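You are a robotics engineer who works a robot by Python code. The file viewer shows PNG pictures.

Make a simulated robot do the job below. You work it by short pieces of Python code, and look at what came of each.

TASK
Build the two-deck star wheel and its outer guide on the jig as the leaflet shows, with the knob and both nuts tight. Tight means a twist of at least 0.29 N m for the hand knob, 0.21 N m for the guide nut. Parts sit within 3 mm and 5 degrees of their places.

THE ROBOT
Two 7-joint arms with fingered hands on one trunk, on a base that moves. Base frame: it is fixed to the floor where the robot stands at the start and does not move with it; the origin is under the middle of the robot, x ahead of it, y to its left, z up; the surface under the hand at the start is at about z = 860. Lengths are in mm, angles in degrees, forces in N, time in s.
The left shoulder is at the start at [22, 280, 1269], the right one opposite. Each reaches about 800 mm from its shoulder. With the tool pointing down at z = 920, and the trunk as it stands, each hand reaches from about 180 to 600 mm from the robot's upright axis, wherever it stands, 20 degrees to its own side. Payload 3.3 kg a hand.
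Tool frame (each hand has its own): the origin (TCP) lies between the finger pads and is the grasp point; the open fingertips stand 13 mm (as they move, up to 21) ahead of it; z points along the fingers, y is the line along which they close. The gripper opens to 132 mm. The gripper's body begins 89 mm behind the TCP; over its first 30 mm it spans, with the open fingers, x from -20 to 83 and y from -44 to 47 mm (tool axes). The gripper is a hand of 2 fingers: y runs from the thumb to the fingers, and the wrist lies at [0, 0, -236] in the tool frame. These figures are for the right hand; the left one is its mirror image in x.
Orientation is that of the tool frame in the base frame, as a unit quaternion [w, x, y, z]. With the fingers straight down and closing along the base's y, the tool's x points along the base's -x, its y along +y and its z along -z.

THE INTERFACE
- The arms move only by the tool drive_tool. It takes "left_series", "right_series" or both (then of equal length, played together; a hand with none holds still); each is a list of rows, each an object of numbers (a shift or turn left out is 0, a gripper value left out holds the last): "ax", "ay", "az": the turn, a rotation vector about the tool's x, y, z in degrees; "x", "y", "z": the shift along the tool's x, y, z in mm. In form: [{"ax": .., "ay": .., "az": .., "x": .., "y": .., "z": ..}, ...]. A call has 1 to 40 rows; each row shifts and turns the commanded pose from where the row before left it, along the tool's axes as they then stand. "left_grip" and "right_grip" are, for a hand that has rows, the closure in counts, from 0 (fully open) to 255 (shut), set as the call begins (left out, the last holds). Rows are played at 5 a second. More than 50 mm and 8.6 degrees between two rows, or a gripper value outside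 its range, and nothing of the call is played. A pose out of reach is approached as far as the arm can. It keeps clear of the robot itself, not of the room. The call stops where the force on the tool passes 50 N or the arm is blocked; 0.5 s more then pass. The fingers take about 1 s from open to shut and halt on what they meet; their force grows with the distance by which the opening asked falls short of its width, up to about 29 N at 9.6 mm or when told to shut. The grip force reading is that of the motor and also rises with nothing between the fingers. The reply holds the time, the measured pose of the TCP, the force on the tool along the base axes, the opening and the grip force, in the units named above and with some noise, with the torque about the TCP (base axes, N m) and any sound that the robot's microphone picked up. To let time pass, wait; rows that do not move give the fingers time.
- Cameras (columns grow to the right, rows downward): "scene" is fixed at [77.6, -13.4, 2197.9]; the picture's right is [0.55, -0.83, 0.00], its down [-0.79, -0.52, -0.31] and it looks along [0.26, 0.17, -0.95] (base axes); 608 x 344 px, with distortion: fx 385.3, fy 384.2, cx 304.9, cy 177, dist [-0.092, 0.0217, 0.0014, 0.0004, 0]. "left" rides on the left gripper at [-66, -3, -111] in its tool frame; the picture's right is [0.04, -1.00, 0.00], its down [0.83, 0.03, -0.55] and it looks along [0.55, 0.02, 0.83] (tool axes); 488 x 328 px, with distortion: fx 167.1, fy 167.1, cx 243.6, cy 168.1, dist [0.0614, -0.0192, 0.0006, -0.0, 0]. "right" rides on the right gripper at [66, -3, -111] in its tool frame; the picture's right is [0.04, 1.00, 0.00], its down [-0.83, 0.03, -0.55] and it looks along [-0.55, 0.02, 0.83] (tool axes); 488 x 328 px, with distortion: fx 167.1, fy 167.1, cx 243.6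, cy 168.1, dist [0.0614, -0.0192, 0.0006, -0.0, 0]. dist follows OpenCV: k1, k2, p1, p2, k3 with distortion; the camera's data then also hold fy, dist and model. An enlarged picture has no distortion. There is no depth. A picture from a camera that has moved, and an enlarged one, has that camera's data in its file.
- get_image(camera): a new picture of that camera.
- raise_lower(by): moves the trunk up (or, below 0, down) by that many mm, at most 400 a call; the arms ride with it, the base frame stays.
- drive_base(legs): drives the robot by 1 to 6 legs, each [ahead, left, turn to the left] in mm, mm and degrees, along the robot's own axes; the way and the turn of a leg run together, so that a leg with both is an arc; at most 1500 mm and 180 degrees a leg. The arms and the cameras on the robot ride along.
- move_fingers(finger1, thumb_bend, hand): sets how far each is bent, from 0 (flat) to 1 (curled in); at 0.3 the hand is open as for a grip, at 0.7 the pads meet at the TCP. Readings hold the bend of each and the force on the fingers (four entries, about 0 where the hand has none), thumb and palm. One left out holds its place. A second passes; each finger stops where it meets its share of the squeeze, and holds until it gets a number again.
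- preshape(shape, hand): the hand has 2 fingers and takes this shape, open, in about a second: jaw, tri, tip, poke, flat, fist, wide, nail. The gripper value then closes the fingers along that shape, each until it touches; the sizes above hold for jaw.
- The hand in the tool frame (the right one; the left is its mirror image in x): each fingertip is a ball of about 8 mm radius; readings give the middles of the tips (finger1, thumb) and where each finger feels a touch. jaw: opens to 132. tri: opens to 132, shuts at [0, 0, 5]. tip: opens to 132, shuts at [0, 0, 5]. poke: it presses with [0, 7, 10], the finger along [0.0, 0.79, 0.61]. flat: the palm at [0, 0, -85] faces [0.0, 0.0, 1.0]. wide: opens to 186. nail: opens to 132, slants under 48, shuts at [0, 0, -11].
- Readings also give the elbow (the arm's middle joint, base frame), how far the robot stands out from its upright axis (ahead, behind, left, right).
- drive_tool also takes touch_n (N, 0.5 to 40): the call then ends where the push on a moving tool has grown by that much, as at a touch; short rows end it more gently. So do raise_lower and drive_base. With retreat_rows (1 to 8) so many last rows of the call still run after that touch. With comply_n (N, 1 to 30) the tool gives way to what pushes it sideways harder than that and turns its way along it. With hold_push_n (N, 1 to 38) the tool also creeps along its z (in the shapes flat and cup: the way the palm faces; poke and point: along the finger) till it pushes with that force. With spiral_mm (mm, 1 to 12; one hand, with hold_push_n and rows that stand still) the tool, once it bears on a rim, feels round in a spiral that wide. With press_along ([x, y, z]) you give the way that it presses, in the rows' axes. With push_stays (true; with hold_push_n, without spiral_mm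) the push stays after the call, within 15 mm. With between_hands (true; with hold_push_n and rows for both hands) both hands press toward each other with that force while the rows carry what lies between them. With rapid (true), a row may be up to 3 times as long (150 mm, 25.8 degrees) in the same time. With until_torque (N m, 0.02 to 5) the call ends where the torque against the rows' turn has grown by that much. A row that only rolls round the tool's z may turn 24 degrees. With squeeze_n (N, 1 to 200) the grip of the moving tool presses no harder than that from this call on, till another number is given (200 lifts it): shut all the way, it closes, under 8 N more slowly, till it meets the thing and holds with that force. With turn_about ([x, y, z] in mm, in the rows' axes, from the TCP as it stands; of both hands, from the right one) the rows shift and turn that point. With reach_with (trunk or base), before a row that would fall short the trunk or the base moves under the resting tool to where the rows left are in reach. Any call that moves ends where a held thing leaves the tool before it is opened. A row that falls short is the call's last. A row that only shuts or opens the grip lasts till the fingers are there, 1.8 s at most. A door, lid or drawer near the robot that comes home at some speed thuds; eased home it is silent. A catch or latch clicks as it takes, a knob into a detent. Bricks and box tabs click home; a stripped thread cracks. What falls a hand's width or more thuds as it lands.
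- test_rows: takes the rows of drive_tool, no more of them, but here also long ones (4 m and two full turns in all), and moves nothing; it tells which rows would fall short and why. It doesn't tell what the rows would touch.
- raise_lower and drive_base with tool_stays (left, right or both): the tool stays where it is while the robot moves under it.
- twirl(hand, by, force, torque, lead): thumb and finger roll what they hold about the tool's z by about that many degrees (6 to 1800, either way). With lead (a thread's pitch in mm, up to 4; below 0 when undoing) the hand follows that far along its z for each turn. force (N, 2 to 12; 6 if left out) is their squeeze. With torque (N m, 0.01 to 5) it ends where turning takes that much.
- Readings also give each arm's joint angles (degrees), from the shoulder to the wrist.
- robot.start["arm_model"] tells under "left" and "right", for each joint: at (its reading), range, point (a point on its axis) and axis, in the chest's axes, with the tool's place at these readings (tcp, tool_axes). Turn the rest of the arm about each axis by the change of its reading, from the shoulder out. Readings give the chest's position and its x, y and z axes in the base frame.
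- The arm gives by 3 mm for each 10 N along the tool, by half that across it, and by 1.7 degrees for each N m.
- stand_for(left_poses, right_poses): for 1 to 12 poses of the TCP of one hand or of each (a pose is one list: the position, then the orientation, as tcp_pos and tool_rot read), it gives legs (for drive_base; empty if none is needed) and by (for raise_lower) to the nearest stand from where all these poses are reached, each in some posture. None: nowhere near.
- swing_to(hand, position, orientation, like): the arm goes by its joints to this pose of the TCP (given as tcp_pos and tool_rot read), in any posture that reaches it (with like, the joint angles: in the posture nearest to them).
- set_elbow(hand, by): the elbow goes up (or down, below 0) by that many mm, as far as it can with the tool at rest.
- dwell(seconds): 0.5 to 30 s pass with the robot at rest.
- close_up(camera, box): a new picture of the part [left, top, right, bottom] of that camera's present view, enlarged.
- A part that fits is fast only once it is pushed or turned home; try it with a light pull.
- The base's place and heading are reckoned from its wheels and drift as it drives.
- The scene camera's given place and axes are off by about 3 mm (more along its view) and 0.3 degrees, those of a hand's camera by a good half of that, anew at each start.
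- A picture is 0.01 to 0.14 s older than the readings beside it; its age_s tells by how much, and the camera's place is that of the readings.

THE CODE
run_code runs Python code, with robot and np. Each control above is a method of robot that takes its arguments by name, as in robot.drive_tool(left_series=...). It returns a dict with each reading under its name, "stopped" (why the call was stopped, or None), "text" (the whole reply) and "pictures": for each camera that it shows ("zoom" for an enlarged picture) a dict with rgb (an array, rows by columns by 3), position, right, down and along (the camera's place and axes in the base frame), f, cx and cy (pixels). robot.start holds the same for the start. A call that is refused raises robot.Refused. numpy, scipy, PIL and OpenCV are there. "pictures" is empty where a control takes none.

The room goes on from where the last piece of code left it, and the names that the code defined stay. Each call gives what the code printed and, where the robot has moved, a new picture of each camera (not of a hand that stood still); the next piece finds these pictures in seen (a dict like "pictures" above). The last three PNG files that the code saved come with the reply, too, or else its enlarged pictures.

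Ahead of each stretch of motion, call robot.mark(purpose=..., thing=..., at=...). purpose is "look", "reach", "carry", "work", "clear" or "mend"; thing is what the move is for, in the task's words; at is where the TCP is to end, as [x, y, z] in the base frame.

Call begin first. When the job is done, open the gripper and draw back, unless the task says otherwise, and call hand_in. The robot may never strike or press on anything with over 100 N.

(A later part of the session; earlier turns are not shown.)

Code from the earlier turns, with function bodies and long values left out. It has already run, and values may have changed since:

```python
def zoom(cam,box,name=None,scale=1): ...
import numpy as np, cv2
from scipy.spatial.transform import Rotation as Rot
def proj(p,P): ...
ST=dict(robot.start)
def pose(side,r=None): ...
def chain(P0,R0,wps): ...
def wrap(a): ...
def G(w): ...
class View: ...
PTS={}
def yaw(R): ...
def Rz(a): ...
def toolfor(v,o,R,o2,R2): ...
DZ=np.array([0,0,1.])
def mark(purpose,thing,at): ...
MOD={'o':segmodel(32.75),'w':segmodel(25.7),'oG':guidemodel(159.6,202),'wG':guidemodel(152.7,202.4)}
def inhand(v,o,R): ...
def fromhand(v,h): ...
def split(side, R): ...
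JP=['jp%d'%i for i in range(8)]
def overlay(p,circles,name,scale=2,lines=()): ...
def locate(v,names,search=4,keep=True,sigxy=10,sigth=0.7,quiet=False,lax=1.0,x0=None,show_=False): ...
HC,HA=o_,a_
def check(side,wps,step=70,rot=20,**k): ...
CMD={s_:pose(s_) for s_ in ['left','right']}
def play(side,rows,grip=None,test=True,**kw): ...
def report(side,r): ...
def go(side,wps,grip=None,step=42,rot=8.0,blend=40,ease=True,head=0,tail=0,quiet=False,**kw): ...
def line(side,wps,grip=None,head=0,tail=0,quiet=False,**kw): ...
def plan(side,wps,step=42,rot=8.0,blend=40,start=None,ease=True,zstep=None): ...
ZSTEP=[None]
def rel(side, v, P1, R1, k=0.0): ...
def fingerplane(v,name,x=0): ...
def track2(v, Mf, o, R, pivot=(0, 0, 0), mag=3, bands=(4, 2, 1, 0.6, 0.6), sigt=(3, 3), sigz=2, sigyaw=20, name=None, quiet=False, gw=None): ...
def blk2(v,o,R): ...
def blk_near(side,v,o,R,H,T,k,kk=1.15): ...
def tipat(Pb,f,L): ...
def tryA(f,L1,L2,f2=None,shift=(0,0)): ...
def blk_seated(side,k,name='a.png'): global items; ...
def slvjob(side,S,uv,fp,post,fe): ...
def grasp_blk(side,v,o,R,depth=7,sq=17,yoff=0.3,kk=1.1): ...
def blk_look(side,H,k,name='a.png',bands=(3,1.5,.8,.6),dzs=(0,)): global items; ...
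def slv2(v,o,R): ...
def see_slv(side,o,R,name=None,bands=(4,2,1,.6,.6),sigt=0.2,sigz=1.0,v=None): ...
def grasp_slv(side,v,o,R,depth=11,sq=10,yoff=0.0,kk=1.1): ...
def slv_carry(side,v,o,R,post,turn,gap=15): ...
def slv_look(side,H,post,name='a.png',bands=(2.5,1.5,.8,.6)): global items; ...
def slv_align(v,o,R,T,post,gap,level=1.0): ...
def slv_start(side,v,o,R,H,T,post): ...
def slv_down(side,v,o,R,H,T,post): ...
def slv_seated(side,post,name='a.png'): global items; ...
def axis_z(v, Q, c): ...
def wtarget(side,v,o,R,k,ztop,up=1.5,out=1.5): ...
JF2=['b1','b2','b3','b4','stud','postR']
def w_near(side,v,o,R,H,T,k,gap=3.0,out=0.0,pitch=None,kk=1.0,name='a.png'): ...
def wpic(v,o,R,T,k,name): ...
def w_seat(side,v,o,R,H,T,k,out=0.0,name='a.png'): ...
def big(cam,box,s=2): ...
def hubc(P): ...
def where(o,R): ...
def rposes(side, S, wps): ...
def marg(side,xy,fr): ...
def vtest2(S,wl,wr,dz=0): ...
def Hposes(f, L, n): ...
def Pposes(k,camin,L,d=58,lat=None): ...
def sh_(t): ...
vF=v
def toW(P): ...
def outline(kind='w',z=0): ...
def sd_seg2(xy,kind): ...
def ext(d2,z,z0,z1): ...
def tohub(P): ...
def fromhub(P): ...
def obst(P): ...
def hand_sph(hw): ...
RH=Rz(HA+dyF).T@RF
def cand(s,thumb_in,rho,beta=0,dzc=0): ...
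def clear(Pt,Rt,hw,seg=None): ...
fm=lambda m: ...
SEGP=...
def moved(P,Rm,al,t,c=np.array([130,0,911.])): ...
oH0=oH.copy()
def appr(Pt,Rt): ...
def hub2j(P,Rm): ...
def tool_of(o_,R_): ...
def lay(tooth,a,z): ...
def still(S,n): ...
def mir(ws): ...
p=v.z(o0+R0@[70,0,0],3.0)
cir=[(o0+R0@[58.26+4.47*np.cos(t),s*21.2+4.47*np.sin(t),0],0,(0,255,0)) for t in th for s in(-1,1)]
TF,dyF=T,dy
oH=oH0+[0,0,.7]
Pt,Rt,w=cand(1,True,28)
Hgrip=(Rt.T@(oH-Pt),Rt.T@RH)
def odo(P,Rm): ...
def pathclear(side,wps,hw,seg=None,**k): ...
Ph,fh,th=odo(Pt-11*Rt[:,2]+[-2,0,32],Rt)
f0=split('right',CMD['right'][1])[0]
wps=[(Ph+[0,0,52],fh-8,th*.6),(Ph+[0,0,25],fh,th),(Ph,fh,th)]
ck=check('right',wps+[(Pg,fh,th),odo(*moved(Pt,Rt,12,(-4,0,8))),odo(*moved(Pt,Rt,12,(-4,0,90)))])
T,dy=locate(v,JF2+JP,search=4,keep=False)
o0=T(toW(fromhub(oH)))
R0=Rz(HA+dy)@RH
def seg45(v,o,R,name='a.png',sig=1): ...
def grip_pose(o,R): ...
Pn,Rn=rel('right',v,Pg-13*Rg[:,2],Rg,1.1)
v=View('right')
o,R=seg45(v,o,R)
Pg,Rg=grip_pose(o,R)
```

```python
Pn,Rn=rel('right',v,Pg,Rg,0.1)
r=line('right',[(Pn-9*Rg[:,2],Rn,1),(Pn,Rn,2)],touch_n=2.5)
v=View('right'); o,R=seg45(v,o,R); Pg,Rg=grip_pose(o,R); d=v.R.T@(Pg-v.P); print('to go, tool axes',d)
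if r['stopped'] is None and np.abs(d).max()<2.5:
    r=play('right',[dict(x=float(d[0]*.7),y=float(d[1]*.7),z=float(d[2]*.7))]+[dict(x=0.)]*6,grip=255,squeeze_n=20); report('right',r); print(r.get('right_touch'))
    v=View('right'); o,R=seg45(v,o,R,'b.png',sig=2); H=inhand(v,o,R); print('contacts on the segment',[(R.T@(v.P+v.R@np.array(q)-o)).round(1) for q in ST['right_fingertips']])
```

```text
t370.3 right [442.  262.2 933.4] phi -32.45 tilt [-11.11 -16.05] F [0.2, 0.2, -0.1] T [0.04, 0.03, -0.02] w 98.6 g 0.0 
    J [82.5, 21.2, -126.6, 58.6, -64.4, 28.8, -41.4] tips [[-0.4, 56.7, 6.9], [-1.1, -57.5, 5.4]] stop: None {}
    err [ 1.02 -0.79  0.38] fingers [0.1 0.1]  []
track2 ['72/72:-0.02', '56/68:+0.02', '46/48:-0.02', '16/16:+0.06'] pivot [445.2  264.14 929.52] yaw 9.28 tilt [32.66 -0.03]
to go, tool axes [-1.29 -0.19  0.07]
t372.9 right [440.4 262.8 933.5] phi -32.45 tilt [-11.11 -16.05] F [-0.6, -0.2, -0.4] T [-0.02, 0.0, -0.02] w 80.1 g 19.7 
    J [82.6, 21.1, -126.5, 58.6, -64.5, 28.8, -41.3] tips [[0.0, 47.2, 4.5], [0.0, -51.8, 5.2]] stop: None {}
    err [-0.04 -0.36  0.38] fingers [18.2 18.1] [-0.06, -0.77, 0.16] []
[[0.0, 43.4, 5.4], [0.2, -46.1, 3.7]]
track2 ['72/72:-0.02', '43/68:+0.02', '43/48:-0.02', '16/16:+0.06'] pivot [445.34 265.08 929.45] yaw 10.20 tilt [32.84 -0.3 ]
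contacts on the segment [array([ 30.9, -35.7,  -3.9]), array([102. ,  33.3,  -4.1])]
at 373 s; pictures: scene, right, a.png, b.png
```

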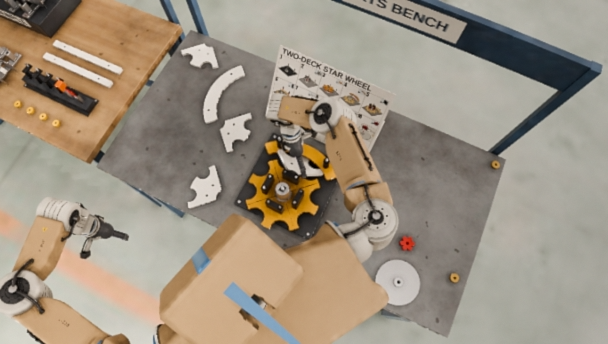

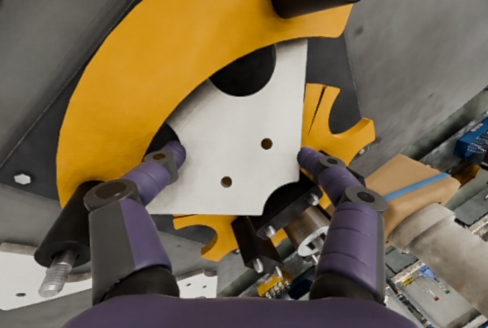

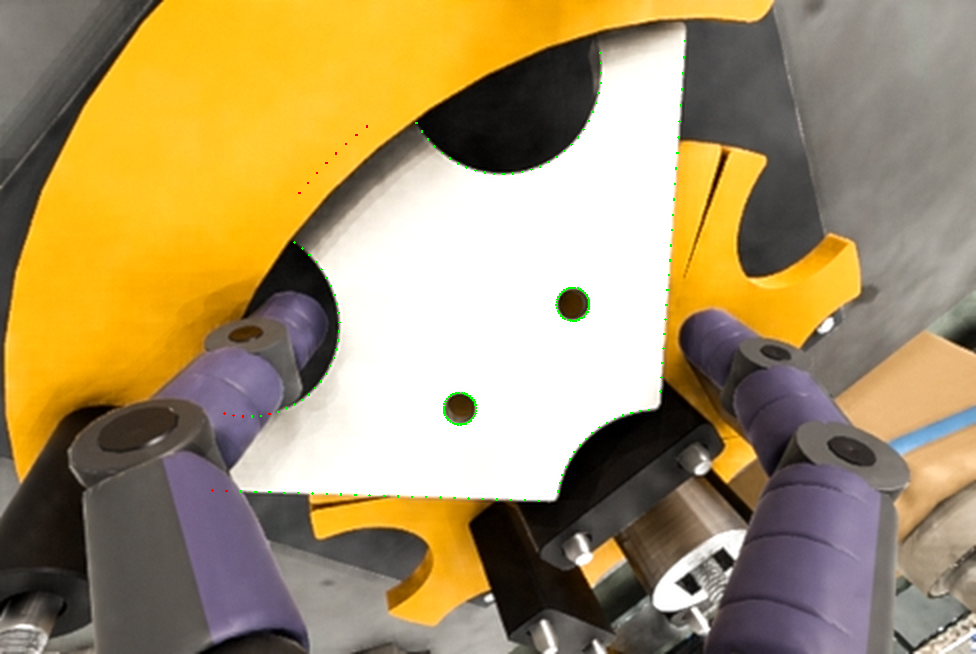

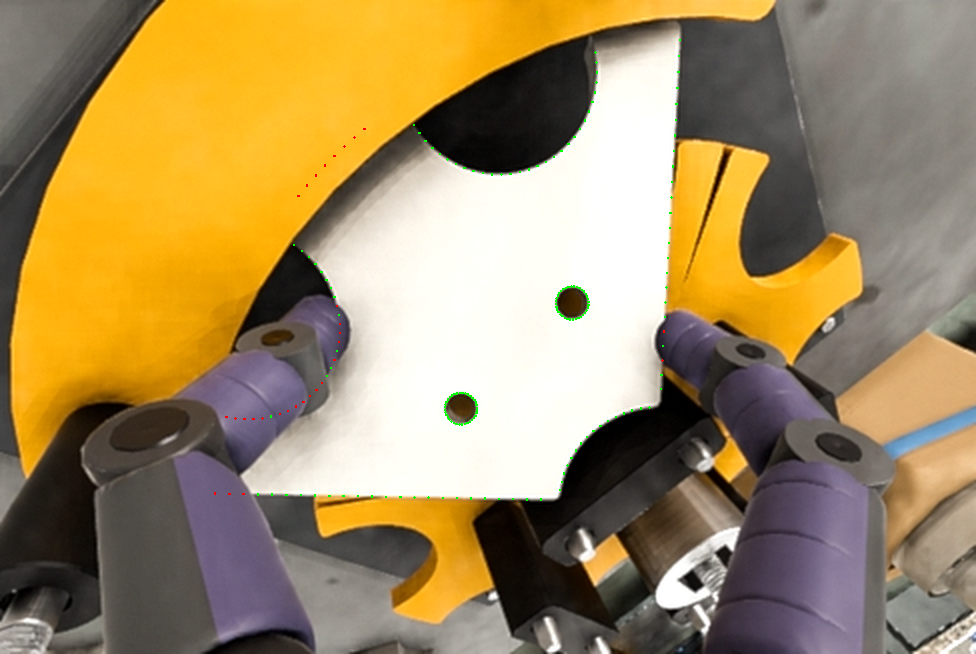

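```python
import inspect
names=[k for k,val in globals().items() if callable(val) and getattr(val,'__module__',None) in (None,'__main__','builtins') and hasattr(val,'__code__')]
print(len(names))
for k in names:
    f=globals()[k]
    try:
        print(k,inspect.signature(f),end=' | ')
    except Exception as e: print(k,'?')
print()
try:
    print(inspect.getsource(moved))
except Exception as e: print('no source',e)
print(ST.keys() if isinstance(ST,dict) else ST)
print(pose('right'))
print(CMD)
```

```text
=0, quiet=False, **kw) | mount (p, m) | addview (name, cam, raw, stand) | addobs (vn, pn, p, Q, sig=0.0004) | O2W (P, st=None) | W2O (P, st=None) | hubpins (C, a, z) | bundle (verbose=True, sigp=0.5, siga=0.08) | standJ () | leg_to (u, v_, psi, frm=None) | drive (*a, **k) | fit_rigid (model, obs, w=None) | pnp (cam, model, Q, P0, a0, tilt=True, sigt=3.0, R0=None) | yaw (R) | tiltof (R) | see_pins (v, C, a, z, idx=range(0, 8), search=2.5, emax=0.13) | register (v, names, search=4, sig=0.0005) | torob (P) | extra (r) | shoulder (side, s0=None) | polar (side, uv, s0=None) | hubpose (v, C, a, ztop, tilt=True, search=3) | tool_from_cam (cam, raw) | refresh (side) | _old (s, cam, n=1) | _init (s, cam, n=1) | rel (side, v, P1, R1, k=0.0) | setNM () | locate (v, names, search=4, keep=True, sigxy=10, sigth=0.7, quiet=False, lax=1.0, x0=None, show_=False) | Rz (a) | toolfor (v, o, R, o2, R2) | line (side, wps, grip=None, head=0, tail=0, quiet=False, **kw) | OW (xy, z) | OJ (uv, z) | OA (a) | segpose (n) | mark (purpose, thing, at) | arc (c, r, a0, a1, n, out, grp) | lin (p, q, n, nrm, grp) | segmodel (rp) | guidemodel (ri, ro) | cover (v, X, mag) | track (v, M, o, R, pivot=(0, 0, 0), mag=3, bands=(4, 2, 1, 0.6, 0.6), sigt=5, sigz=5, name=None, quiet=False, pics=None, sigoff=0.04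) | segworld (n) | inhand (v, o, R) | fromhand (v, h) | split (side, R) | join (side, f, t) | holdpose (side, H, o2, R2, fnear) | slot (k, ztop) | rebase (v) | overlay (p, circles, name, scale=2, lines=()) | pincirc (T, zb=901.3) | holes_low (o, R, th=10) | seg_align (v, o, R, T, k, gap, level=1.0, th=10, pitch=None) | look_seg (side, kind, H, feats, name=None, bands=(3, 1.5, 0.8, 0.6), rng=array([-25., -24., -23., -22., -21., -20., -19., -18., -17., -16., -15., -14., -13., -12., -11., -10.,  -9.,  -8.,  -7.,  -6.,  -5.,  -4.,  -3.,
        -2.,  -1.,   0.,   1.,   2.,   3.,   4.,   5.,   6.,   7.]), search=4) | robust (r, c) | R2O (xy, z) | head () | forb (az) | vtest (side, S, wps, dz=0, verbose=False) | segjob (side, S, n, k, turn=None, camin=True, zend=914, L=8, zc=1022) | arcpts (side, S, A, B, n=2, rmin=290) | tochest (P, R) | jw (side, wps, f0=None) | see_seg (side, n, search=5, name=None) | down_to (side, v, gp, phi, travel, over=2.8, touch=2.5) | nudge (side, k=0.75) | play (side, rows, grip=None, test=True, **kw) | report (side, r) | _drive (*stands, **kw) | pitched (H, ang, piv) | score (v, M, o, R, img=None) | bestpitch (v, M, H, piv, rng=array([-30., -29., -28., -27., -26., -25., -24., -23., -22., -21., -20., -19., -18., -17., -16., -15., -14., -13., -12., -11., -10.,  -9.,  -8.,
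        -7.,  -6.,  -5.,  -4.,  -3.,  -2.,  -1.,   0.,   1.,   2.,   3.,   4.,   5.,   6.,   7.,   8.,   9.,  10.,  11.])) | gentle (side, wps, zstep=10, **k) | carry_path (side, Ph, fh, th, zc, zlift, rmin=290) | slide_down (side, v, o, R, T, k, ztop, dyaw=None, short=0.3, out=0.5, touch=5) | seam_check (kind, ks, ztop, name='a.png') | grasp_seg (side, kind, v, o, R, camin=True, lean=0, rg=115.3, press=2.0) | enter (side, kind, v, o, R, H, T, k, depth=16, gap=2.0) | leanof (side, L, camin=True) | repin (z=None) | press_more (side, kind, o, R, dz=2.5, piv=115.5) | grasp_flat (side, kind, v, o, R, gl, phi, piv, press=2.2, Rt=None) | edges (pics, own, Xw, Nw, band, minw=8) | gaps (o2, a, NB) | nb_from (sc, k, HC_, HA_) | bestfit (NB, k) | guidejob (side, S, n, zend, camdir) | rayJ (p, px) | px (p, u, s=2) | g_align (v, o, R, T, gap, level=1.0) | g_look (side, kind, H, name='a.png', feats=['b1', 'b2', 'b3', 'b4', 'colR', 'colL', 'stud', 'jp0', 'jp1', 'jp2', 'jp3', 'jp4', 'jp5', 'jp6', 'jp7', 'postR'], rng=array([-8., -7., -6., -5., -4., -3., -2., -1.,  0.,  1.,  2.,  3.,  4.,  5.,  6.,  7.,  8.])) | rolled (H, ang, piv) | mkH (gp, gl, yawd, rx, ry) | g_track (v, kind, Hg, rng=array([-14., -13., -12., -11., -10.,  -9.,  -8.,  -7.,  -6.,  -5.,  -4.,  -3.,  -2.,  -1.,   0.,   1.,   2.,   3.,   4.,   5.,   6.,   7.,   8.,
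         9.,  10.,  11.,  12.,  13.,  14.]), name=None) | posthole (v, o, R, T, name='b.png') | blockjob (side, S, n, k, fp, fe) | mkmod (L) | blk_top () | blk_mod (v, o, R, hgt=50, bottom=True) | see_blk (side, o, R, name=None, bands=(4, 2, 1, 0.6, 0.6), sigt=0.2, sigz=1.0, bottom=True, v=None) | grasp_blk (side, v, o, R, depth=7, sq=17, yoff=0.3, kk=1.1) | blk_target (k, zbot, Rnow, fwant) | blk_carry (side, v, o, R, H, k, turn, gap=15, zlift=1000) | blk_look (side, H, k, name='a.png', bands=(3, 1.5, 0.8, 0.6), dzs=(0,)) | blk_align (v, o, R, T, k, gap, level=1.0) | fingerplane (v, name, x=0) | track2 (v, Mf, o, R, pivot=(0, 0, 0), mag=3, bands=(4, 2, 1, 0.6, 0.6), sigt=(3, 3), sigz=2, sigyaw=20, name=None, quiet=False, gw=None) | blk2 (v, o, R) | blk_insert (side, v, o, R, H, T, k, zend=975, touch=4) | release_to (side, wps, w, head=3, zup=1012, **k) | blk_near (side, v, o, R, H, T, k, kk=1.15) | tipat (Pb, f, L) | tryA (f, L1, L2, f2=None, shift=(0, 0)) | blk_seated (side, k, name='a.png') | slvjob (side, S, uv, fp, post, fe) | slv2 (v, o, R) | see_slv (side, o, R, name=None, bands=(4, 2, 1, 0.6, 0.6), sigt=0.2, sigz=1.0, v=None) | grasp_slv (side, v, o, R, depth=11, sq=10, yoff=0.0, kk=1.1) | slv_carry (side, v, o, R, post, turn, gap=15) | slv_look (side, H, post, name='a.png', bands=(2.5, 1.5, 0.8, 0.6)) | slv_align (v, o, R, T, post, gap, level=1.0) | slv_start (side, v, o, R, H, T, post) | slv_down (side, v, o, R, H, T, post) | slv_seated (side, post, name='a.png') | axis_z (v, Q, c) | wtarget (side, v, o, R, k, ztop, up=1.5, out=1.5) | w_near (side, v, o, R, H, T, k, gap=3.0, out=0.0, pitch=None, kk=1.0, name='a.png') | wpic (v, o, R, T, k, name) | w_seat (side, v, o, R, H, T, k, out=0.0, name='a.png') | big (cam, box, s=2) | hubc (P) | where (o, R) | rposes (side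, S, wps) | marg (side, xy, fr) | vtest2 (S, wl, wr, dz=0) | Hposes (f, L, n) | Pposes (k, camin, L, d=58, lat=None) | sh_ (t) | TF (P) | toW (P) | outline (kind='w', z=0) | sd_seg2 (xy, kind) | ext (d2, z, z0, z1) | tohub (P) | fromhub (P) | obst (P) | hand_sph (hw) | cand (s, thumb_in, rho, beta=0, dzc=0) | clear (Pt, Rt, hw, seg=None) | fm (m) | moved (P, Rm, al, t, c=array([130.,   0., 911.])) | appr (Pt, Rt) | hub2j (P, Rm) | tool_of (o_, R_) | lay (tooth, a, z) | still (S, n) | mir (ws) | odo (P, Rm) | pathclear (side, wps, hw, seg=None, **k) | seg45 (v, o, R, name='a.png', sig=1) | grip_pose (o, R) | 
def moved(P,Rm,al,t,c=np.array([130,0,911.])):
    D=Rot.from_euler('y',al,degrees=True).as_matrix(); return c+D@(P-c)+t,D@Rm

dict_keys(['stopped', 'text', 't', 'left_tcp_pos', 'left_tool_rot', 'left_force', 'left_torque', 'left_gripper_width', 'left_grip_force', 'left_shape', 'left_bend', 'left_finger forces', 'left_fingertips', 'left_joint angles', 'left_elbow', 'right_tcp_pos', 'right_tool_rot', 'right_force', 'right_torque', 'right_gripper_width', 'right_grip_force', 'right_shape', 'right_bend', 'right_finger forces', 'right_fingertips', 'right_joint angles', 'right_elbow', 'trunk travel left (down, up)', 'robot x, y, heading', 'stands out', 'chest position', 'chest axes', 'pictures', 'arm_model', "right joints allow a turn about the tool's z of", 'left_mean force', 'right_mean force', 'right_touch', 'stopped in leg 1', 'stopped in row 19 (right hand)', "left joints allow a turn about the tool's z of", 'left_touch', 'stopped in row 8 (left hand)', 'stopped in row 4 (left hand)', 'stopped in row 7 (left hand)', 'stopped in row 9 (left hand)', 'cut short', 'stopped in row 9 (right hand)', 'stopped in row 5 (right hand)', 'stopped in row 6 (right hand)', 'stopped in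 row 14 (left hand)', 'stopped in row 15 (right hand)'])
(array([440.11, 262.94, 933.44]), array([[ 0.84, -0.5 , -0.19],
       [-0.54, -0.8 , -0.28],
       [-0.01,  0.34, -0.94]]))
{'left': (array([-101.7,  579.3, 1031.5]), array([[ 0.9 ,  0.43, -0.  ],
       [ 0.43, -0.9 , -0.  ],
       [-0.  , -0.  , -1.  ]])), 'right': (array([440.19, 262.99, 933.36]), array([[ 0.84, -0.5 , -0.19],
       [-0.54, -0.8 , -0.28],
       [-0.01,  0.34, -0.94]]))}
at 373 s; pictures: none, as the robot has not moved
```

```python
from PIL import Image
r1=robot.get_image(camera='right')['pictures']['right']['rgb']; Image.fromarray(r1).resize((976,656),Image.LANCZOS).save('a.png')
r2=robot.get_image(camera='scene')['pictures']['scene']['rgb']; Image.fromarray(r2).resize((1216,688),Image.LANCZOS).save('b.png')
print(Pt,Rt)
for al,t in [(0,(0,0,0)),(3,(-0.5,0,3)),(6,(-1.5,0,5)),(9,(-3,0,7)),(12,(-4,0,8)),(12,(-4,0,20)),(12,(-4,0,50)),(12,(-4,0,90))]:
    P_,R_=moved(Pt,Rt,al,np.array(t)); o_,Rs=moved(oH,RH,al,np.array(t))
    S_=o_+SEGP@Rs.T; print(al,t,odo(P_,R_),'hand',fm(clear(P_,R_,30)),'| seg',fm({k:d.min() for k,d in obst(S_).items()}))
print(ST['right_gripper_width'],ST['right_grip_force'],ST['right_force'],ST['right_finger forces'],ST['right_fingertips'])
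```

```text
[108.11  -2.19 932.52] [[ 0.77 -0.59 -0.23]
 [-0.64 -0.73 -0.26]
 [-0.01  0.35 -0.94]]
0 (0, 0, 0) (array([439.79, 262.77, 933.12]), np.float64(-32.196321384184046), array([-20.19,  -0.76])) hand deck -1.9 block 6.4 | seg guide -1.0 deck -3.1 block -2.0 post 8.9
3 (-0.5, 0, 3) (array([440.44, 262.85, 937.24]), np.float64(-31.795440943673356), array([-22.08,  -3.13])) hand deck 1.2 block 9.5 | seg guide -0.3 deck -1.5 block -0.5 post 9.0
6 (-1.5, 0, 5) (array([440.65, 262.88, 940.29]), np.float64(-31.391517606024536), array([-23.95,  -5.52])) hand deck 3.5 | seg guide 0.0 deck -0.5 block 0.7 post 9.4
9 (-3, 0, 7) (array([440.42, 262.85, 943.28]), np.float64(-30.983968373019565), array([-25.8 ,  -7.93])) hand deck 5.7 | seg guide 1.9 deck -0.4 block 3.5 post 10.3
12 (-4, 0, 8) (array([440.73, 262.89, 945.2 ]), np.float64(-30.57219210231574), array([-27.63, -10.36])) hand deck 6.9 | seg guide 3.8 deck -1.2 block 7.1 post 10.8
12 (-4, 0, 20) (array([440.73, 262.89, 957.2 ]), np.float64(-30.57219210231574), array([-27.63, -10.36])) hand  | seg guide 4.1 deck 6.4 post 10.8
12 (-4, 0, 50) (array([440.73, 262.89, 987.2 ]), np.float64(-30.57219210231574), array([-27.63, -10.36])) hand  | seg 
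12 (-4, 0, 90) (array([ 440.73,  262.89, 1027.2 ]), np.float64(-30.57219210231574), array([-27.63, -10.36])) hand  | seg 
80.1 19.7 [-0.6, -0.2, -0.4] [18.2, 0.0, 0.1, 0.0, 18.1, 0.0] [[0.0, 47.2, 4.5], [0.0, -51.8, 5.2]]
at 373 s; pictures: a.png, b.png
```

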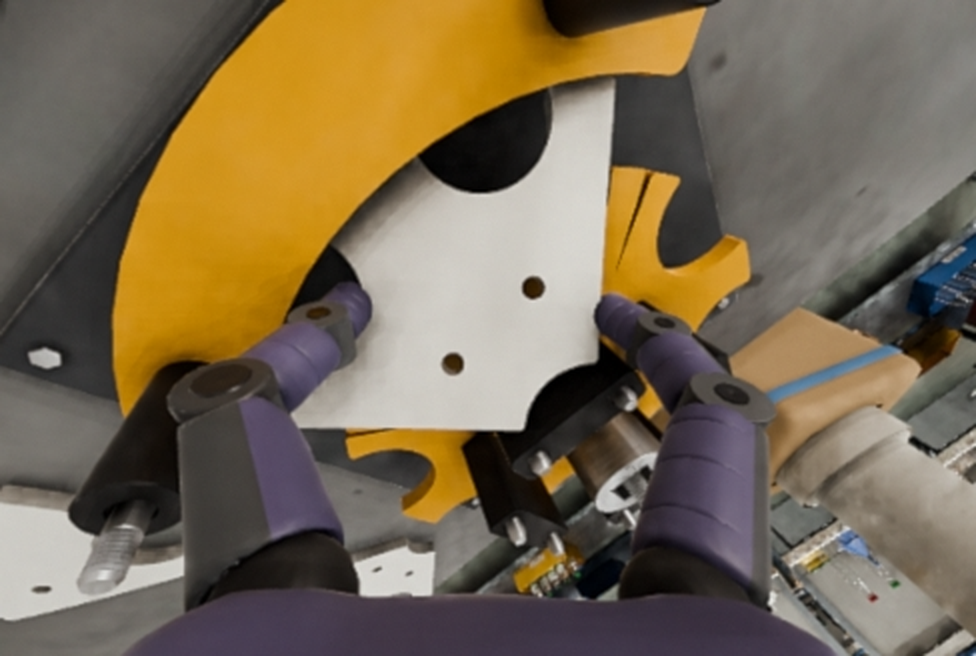

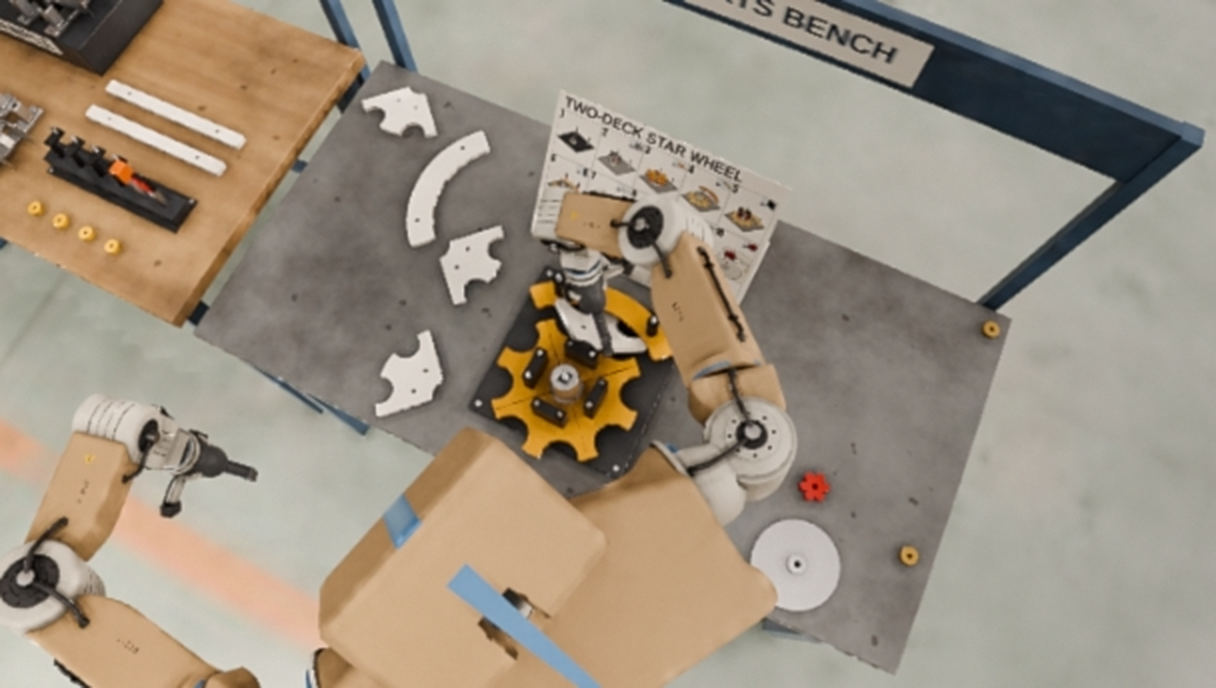

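```python
v=View('right')
ims=[]
for n in ['jp0','jp1','jp2','jp3']:
    Q=TF(PTS[n]); p=v.z(Q-4*DZ,6); c=proj(p,Q-4*DZ); im=Image.fromarray(np.clip(p['rgb']*1.25,0,255).astype(np.uint8))
    d=(Q-v.p['position']); print(n,np.linalg.norm(d),'elev',np.degrees(np.arctan2(-d[2],np.linalg.norm(d[:2]))),c,p['f'])
    ims.append(im.crop((int(c[0]-80),int(c[1]-80),int(c[0]+80),int(c[1]+80))).resize((560,560),Image.LANCZOS))
o_=Image.new('RGB',(1120,1120))
for i,im in enumerate(ims): o_.paste(im,(560*(i%2),560*(i//2)))
o_.save('a.png')
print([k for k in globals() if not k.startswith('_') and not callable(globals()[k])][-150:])
```

```text
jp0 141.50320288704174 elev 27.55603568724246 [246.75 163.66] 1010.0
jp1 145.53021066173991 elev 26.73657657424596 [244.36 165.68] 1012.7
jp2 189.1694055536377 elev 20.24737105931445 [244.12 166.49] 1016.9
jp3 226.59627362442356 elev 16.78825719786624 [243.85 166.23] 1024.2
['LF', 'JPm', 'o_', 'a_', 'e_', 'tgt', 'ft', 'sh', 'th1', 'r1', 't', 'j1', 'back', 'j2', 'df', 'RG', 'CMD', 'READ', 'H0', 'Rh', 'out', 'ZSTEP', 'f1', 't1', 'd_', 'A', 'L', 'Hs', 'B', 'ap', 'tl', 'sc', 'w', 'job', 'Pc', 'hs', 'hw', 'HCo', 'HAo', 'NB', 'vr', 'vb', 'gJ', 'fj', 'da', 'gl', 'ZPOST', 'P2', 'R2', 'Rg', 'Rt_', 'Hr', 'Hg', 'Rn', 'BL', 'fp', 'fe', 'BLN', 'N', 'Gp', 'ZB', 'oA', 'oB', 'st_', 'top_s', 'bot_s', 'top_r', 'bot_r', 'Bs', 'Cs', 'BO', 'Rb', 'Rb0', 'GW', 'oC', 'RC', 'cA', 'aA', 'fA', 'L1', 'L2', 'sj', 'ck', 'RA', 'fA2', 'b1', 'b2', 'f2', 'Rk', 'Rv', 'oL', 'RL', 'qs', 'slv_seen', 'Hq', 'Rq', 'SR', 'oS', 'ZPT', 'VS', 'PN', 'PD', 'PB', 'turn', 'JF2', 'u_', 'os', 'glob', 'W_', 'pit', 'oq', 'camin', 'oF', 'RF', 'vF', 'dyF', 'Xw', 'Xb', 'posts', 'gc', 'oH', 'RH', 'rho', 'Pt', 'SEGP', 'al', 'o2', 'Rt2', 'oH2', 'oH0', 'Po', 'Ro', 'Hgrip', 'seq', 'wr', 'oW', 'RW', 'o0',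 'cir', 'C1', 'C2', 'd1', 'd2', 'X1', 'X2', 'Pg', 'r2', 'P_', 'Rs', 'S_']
at 373 s; pictures: a.png
```

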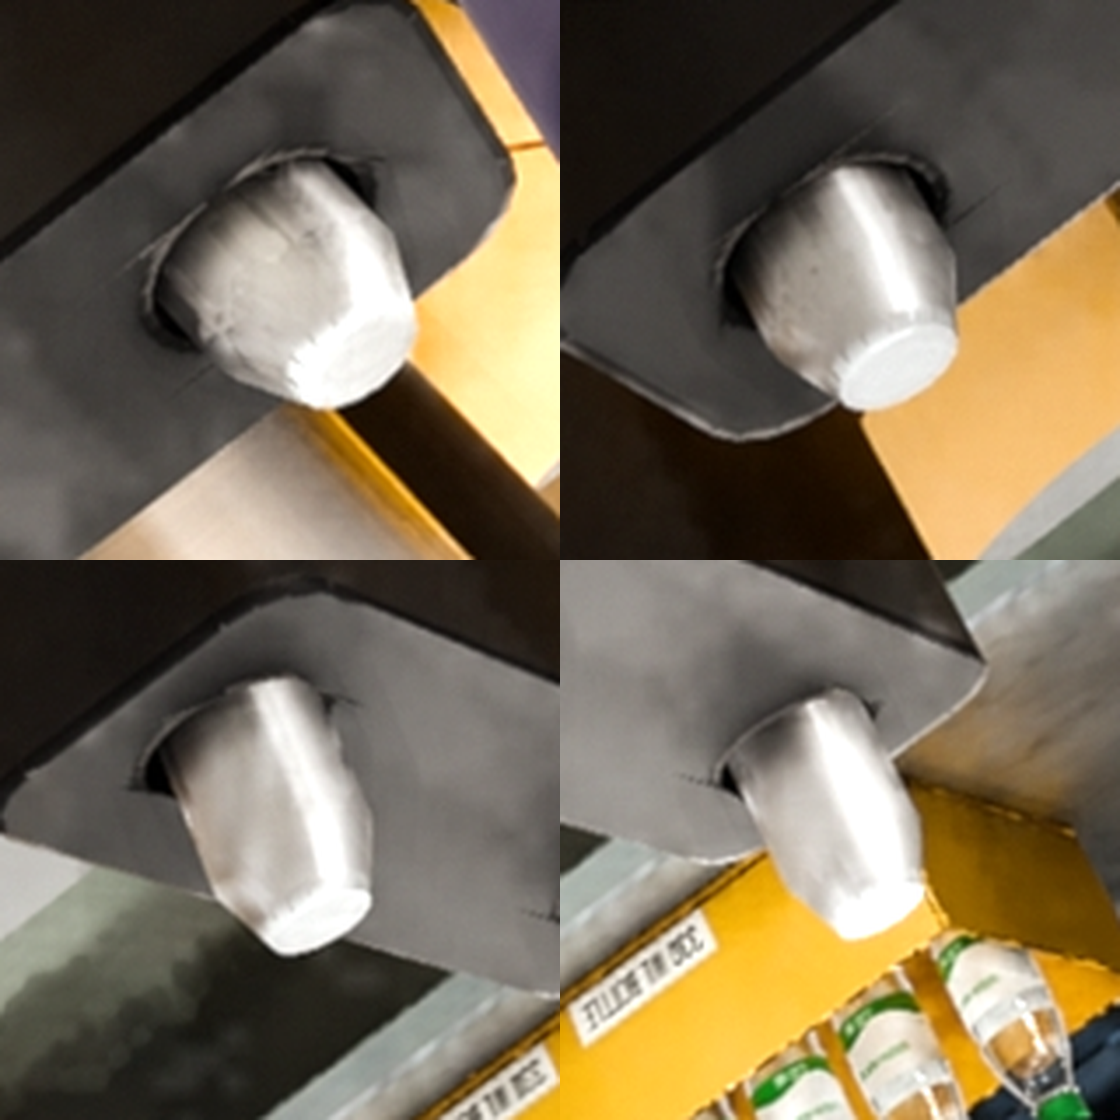

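```python
import linecache
def odoR(al,t):
    P_,R_=moved(Pt,Rt,al,np.array(t,float)); P0,R0=fromhub(Pt),Rz(HA+dyF)@Rt; Pc,Rc=C0
    return Pc+(fromhub(P_)-P0),(Rz(HA+dyF)@R_)@R0.T@Rc
C0=CMD['right']
seq=[(2,(-0.2,0,2.2)),(4,(-0.8,0,4)),(6,(-1.5,0,5.6)),(9,(-3,0,7.8)),(12,(-4,0,10.5)),(12,(-4,0,15)),(12,(-4,0,21))]
for al,t in seq:
    o_,Rs=moved(oH,RH,al,np.array(t)); print(al,t,fm({k:d.min() for k,d in obst(o_+SEGP@Rs.T).items()}))
mark('mend','white segment',odoR(12,(-4,0,90))[0])
r=line('right',[(*odoR(al,t),1) for al,t in seq],touch_n=5)
v=View('right'); items=[]; o,R=seg45(v,*fromhand(v,H),sig=3); H1=inhand(v,o,R); print('slip',H1[0]+H1[1]@[70,0,0]-H[0]-H[1]@[70,0,0],np.degrees(Rot.from_matrix(H1[1]@H[1].T).as_rotvec()))
```

```text
2 (-0.2, 0, 2.2) guide -0.6 deck -1.3 block -0.8 post 8.9
4 (-0.8, 0, 4) guide -0.1 deck -1.3 block -0.0 post 9.1
6 (-1.5, 0, 5.6) guide -0.2 deck -0.5 block 0.7 post 9.4
9 (-3, 0, 7.8) guide 1.9 deck -0.1 block 4.0 post 10.3
12 (-4, 0, 10.5) guide 3.8 deck 0.5 block 8.7 post 10.8
12 (-4, 0, 15) guide 3.8 deck 3.0 block 10.7 post 10.8
12 (-4, 0, 21) guide 4.3 deck 7.0 post 10.8
t375.3 right [443.  262.8 960.1] phi -33.00 tilt [-22.13 -17.62] F [0.2, 0.7, -0.3] T [0.0, -0.02, 0.0] w 79.7 g 20.2 
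    J [82.9, 17.6, -136.1, 44.5, -64.8, 52.8, -53.9] tips [[0.0, 47.2, 4.5], [0.0, -51.8, 5.2]] stop: None {}
    err [ 1.86 -0.31  1.66] fingers [17.9 18.3]  []
track2 ['72/72:-0.02', '52/68:-0.02', '45/48:-0.02', '16/16:+0.04'] pivot [447.24 265.25 954.45] yaw 11.19 tilt [41.9   1.29]
slip [-0.12 -0.56  0.06] [ 0.04  0.17 -0.16]
at 375 s; pictures: scene, right, a.png
```

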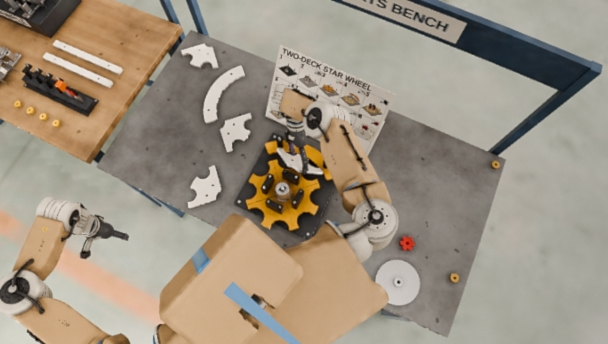

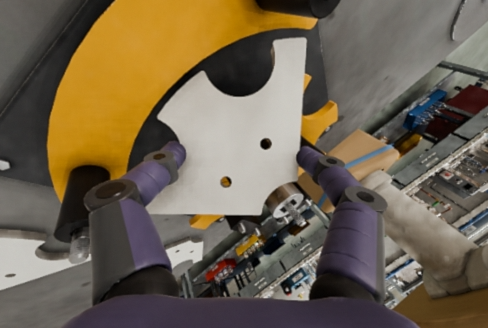

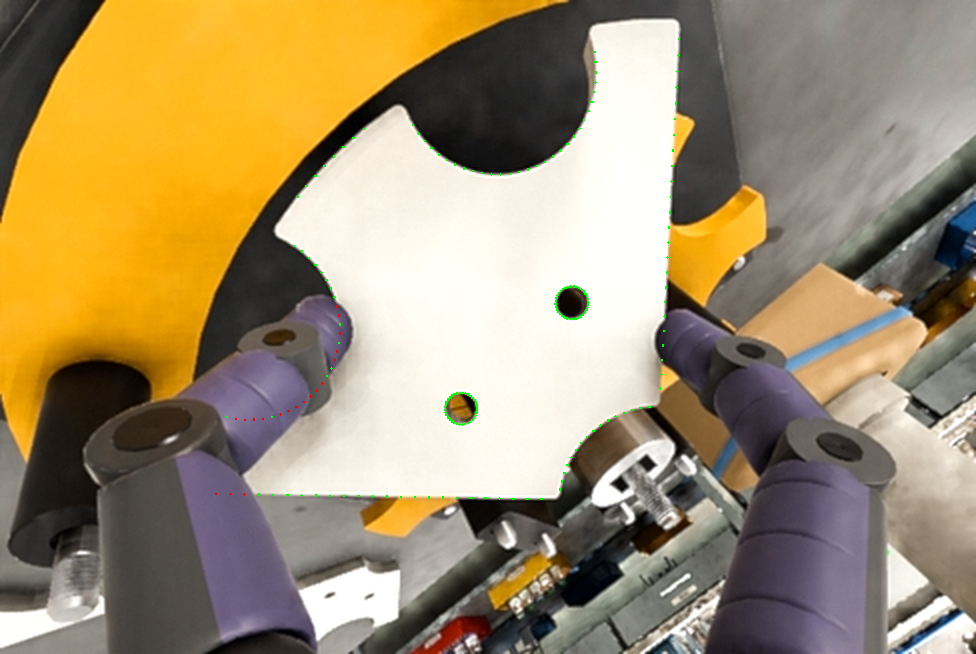

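```python
H=H1; Hgrip=H
Pu,Ru=moved(Pt,Rt,12,np.array([-4,0,60.])); Pu2,Ru2=moved(Pt,Rt,8,np.array([0,0,98.]))
wps=[odo(Pu,Ru),odo(Pu2,Ru2),odo(*lay((168,-150),-35,1020)),odo(*lay((150,-300),-72,985)),odo(*lay((130,-380),-90,915)),odo(*lay((130,-380),-90,886))]
for w in wps: print(w)
print(check('right',wps+[odo(*lay((130,-380),-90,871))]))
ps,st=plan('right',wps,step=15,rot=3,ease=False,start=CMD['right'],blend=25)
for P_,R_ in ps[::2]:
    o_=P_+R_@H[0]; S_=tohub(o_+SEGP@(R_@H[1]).T); print(tohub(P_).round(),'low %.0f'%S_[:,2].min(),{k:round(float(d.min())) for k,d in obst(S_).items() if d.min()<30 and k!='plate'})
```

```text
(array([440.73, 262.89, 997.2 ]), np.float64(-30.572192102315736), array([-27.63, -10.36]))
(array([ 442.97,  263.17, 1033.96]), np.float64(-31.12025770227515), array([-25.19,  -7.13]))
(array([ 470.7 ,  146.73, 1021.01]), np.float64(-73.59942808186801), array([ 0.27, 28.14]))
(array([495.15,  19.41, 986.01]), np.float64(-110.59942808186804), array([ 0.27, 28.14]))
(array([501.04, -57.4 , 916.01]), np.float64(-128.59942808186804), array([ 0.27, 28.14]))
(array([501.04, -57.4 , 887.01]), np.float64(-128.59942808186804), array([ 0.27, 28.14]))
(True, 'every row is in reach', 8)
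[110.  -2. 974.] low 917 {'guide': 12, 'deck': 17, 'block': 26, 'post': 10}
[ 110.   -2. 1003.] low 947 {'post': 15}
[ 111.   -6. 1026.] low 974 {'post': 20}
[ 113.  -17. 1031.] low 981 {'post': 22}
[ 114.  -28. 1031.] low 985 {'post': 27}
[ 115.  -40. 1029.] low 987 {'post': 15}
[ 117.  -51. 1028.] low 990 {'post': 11}
[ 118.  -63. 1027.] low 993 {'post': 16}
[ 119.  -75. 1025.] low 996 {'post': 21}
[ 120.  -86. 1024.] low 999 {'post': 26}
[ 122.  -98. 1023.] low 1003 {'post': 29}
[ 123. -110. 1021.] low 1005 {}
[ 124. -126. 1019.] low 1006 {}
[ 126. -144. 1014.] low 1004 {'post': 26}
[ 127. -165. 1009.] low 998 {}
[ 128. -186. 1003.] low 993 {}
[ 129. -206.  997.] low 987 {}
[ 131. -227.  992.] low 981 {}
[ 132. -248.  983.] low 973 {}
[ 131. -271.  967.] low 956 {}
[ 130. -293.  947.] low 937 {}
[ 129. -314.  927.] low 916 {}
[ 128. -328.  901.] low 891 {}
at 375 s; pictures: scene
```

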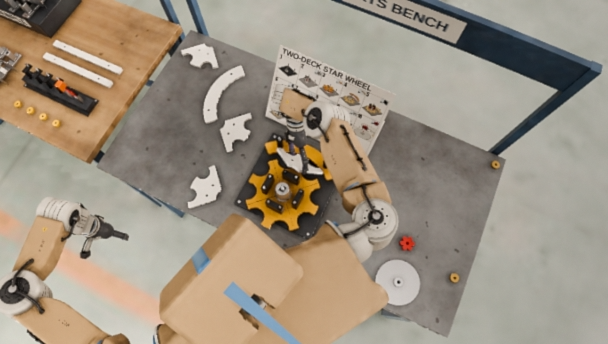

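```python
Pu2,Ru2=moved(Pt,Rt,8,np.array([0,0,104.]))
wps=[odo(Pu,Ru),odo(Pu2,Ru2),odo(*lay((168,-150),-35,1026)),odo(*lay((150,-300),-72,985)),odo(*lay((130,-380),-90,915)),odo(*lay((130,-380),-90,890))]
ZSTEP[0]=12; ps,st=plan('right',wps,step=24,rot=2.8,blend=25,start=CMD['right']); ZSTEP[0]=None; print(len(ps))
def playlong(side,ps,st,grip=None,**kw):
    rows=chain(*st,ps); n=int(np.ceil(len(rows)/40)); m=int(np.ceil(len(rows)/n))
    for i in range(n):
        r=play(side,rows[i*m:(i+1)*m],grip,**kw)
        if r['stopped']: break
    report(side,r); return r
mark('mend','white segment',wps[-1][0])
r=playlong('right',ps,st)
v=View('right'); items=[]; o,R=seg45(v,*fromhand(v,H),sig=4); H1=inhand(v,o,R); print('slip',H1[0]+H1[1]@[70,0,0]-H[0]-H[1]@[70,0,0],np.degrees(Rot.from_matrix(H1[1]@H[1].T).as_rotvec()))
```

```text
51
t387.3 right [501.1 -58.1 892.1] phi -128.46 tilt [-16.69 -21.4 ] F [-0.5, 0.3, -1.0] T [0.01, -0.02, -0.02] w 79.6 g 19.5 
    J [65.6, 70.1, -121.2, 91.7, -58.9, 6.4, 34.9] tips [[0.0, 47.2, 4.5], [0.0, -50.6, 4.7]] stop: None {}
    err [ 0.06 -0.7   1.09] fingers [17.9 17.8]  []
track2 ['72/72:+0.02', '49/68:-0.02', '44/48:-0.02', '16/16:+0.06'] pivot [503.3  -64.81 891.09] yaw -82.12 tilt [-0.92 -1.35]
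slip [-0.39  0.07  0.15] [ 0.13 -1.76 -0.39]
at 387 s; pictures: scene, right, a.png
```

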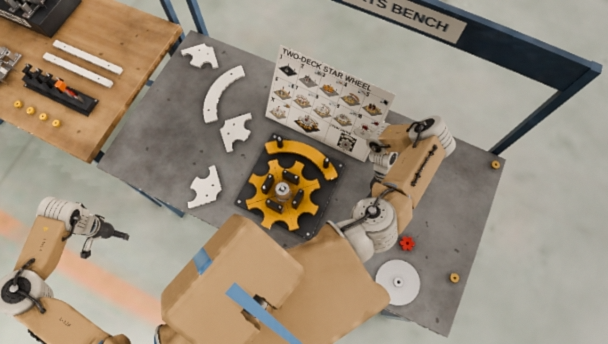

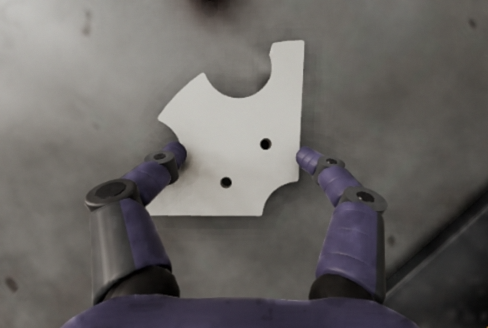

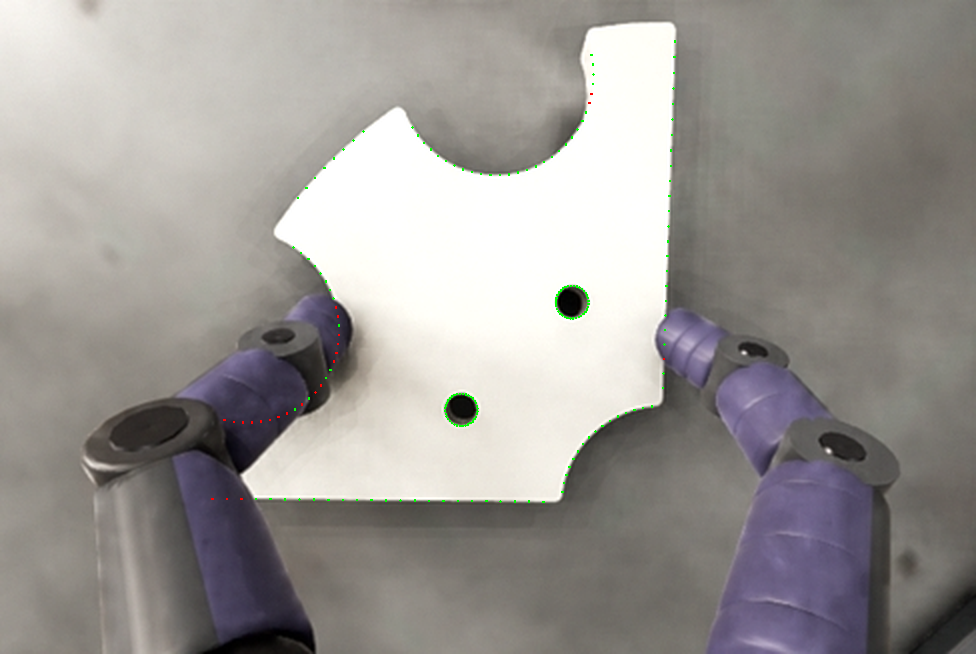

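```python
H=H1
R2=Rz(yaw(R)); P1,R1=toolfor(v,o,R,o+R@[70,0,0]-R2@[70,0,0],R2); Pn,Rn=rel(side:='right',v,P1,R1,0.3)
mark('mend','white segment',Pn-19*DZ)
r=line('right',[(Pn-11*DZ,Rn,2),(Pn-23*DZ,Rn,5)],touch_n=2.5)
v=View('right'); items=[]; o,R=seg45(v,*fromhand(v,H),sig=3,name=None)
p=zoom('scene',(262,40,400,165),'a.png',2)
p=zoom('scene',(238,140,338,235),'b.png',2)
```

```text
t389.1 right [499.6 -56.6 874.7] phi -128.97 tilt [-17.58 -22.54] F [-0.3, 0.6, 0.0] T [0.01, 0.04, 0.02] w 78.2 g 20.3 
    J [62.5, 65.9, -121.3, 85.9, -57.4, 9.3, 34.4] tips [[0.0, 47.2, 4.5], [-0.4, -52.6, 4.9]] stop: stopped in row 6 (right hand): the force on the tool changed by as much as was asked; the commanded pose now lies on the row's line, as far along as the tool got {}
    err [-1.16  1.42  0.  ] fingers [19.9 19.6]  []
track2 ['72/72:+0.02', '53/68:-0.02', '43/48:-0.02', '16/16:+0.06'] pivot [502.35 -63.91 874.25] yaw -82.77 tilt [-0.29 -0.46]
at 389 s; pictures: scene, right, a.png, b.png
```

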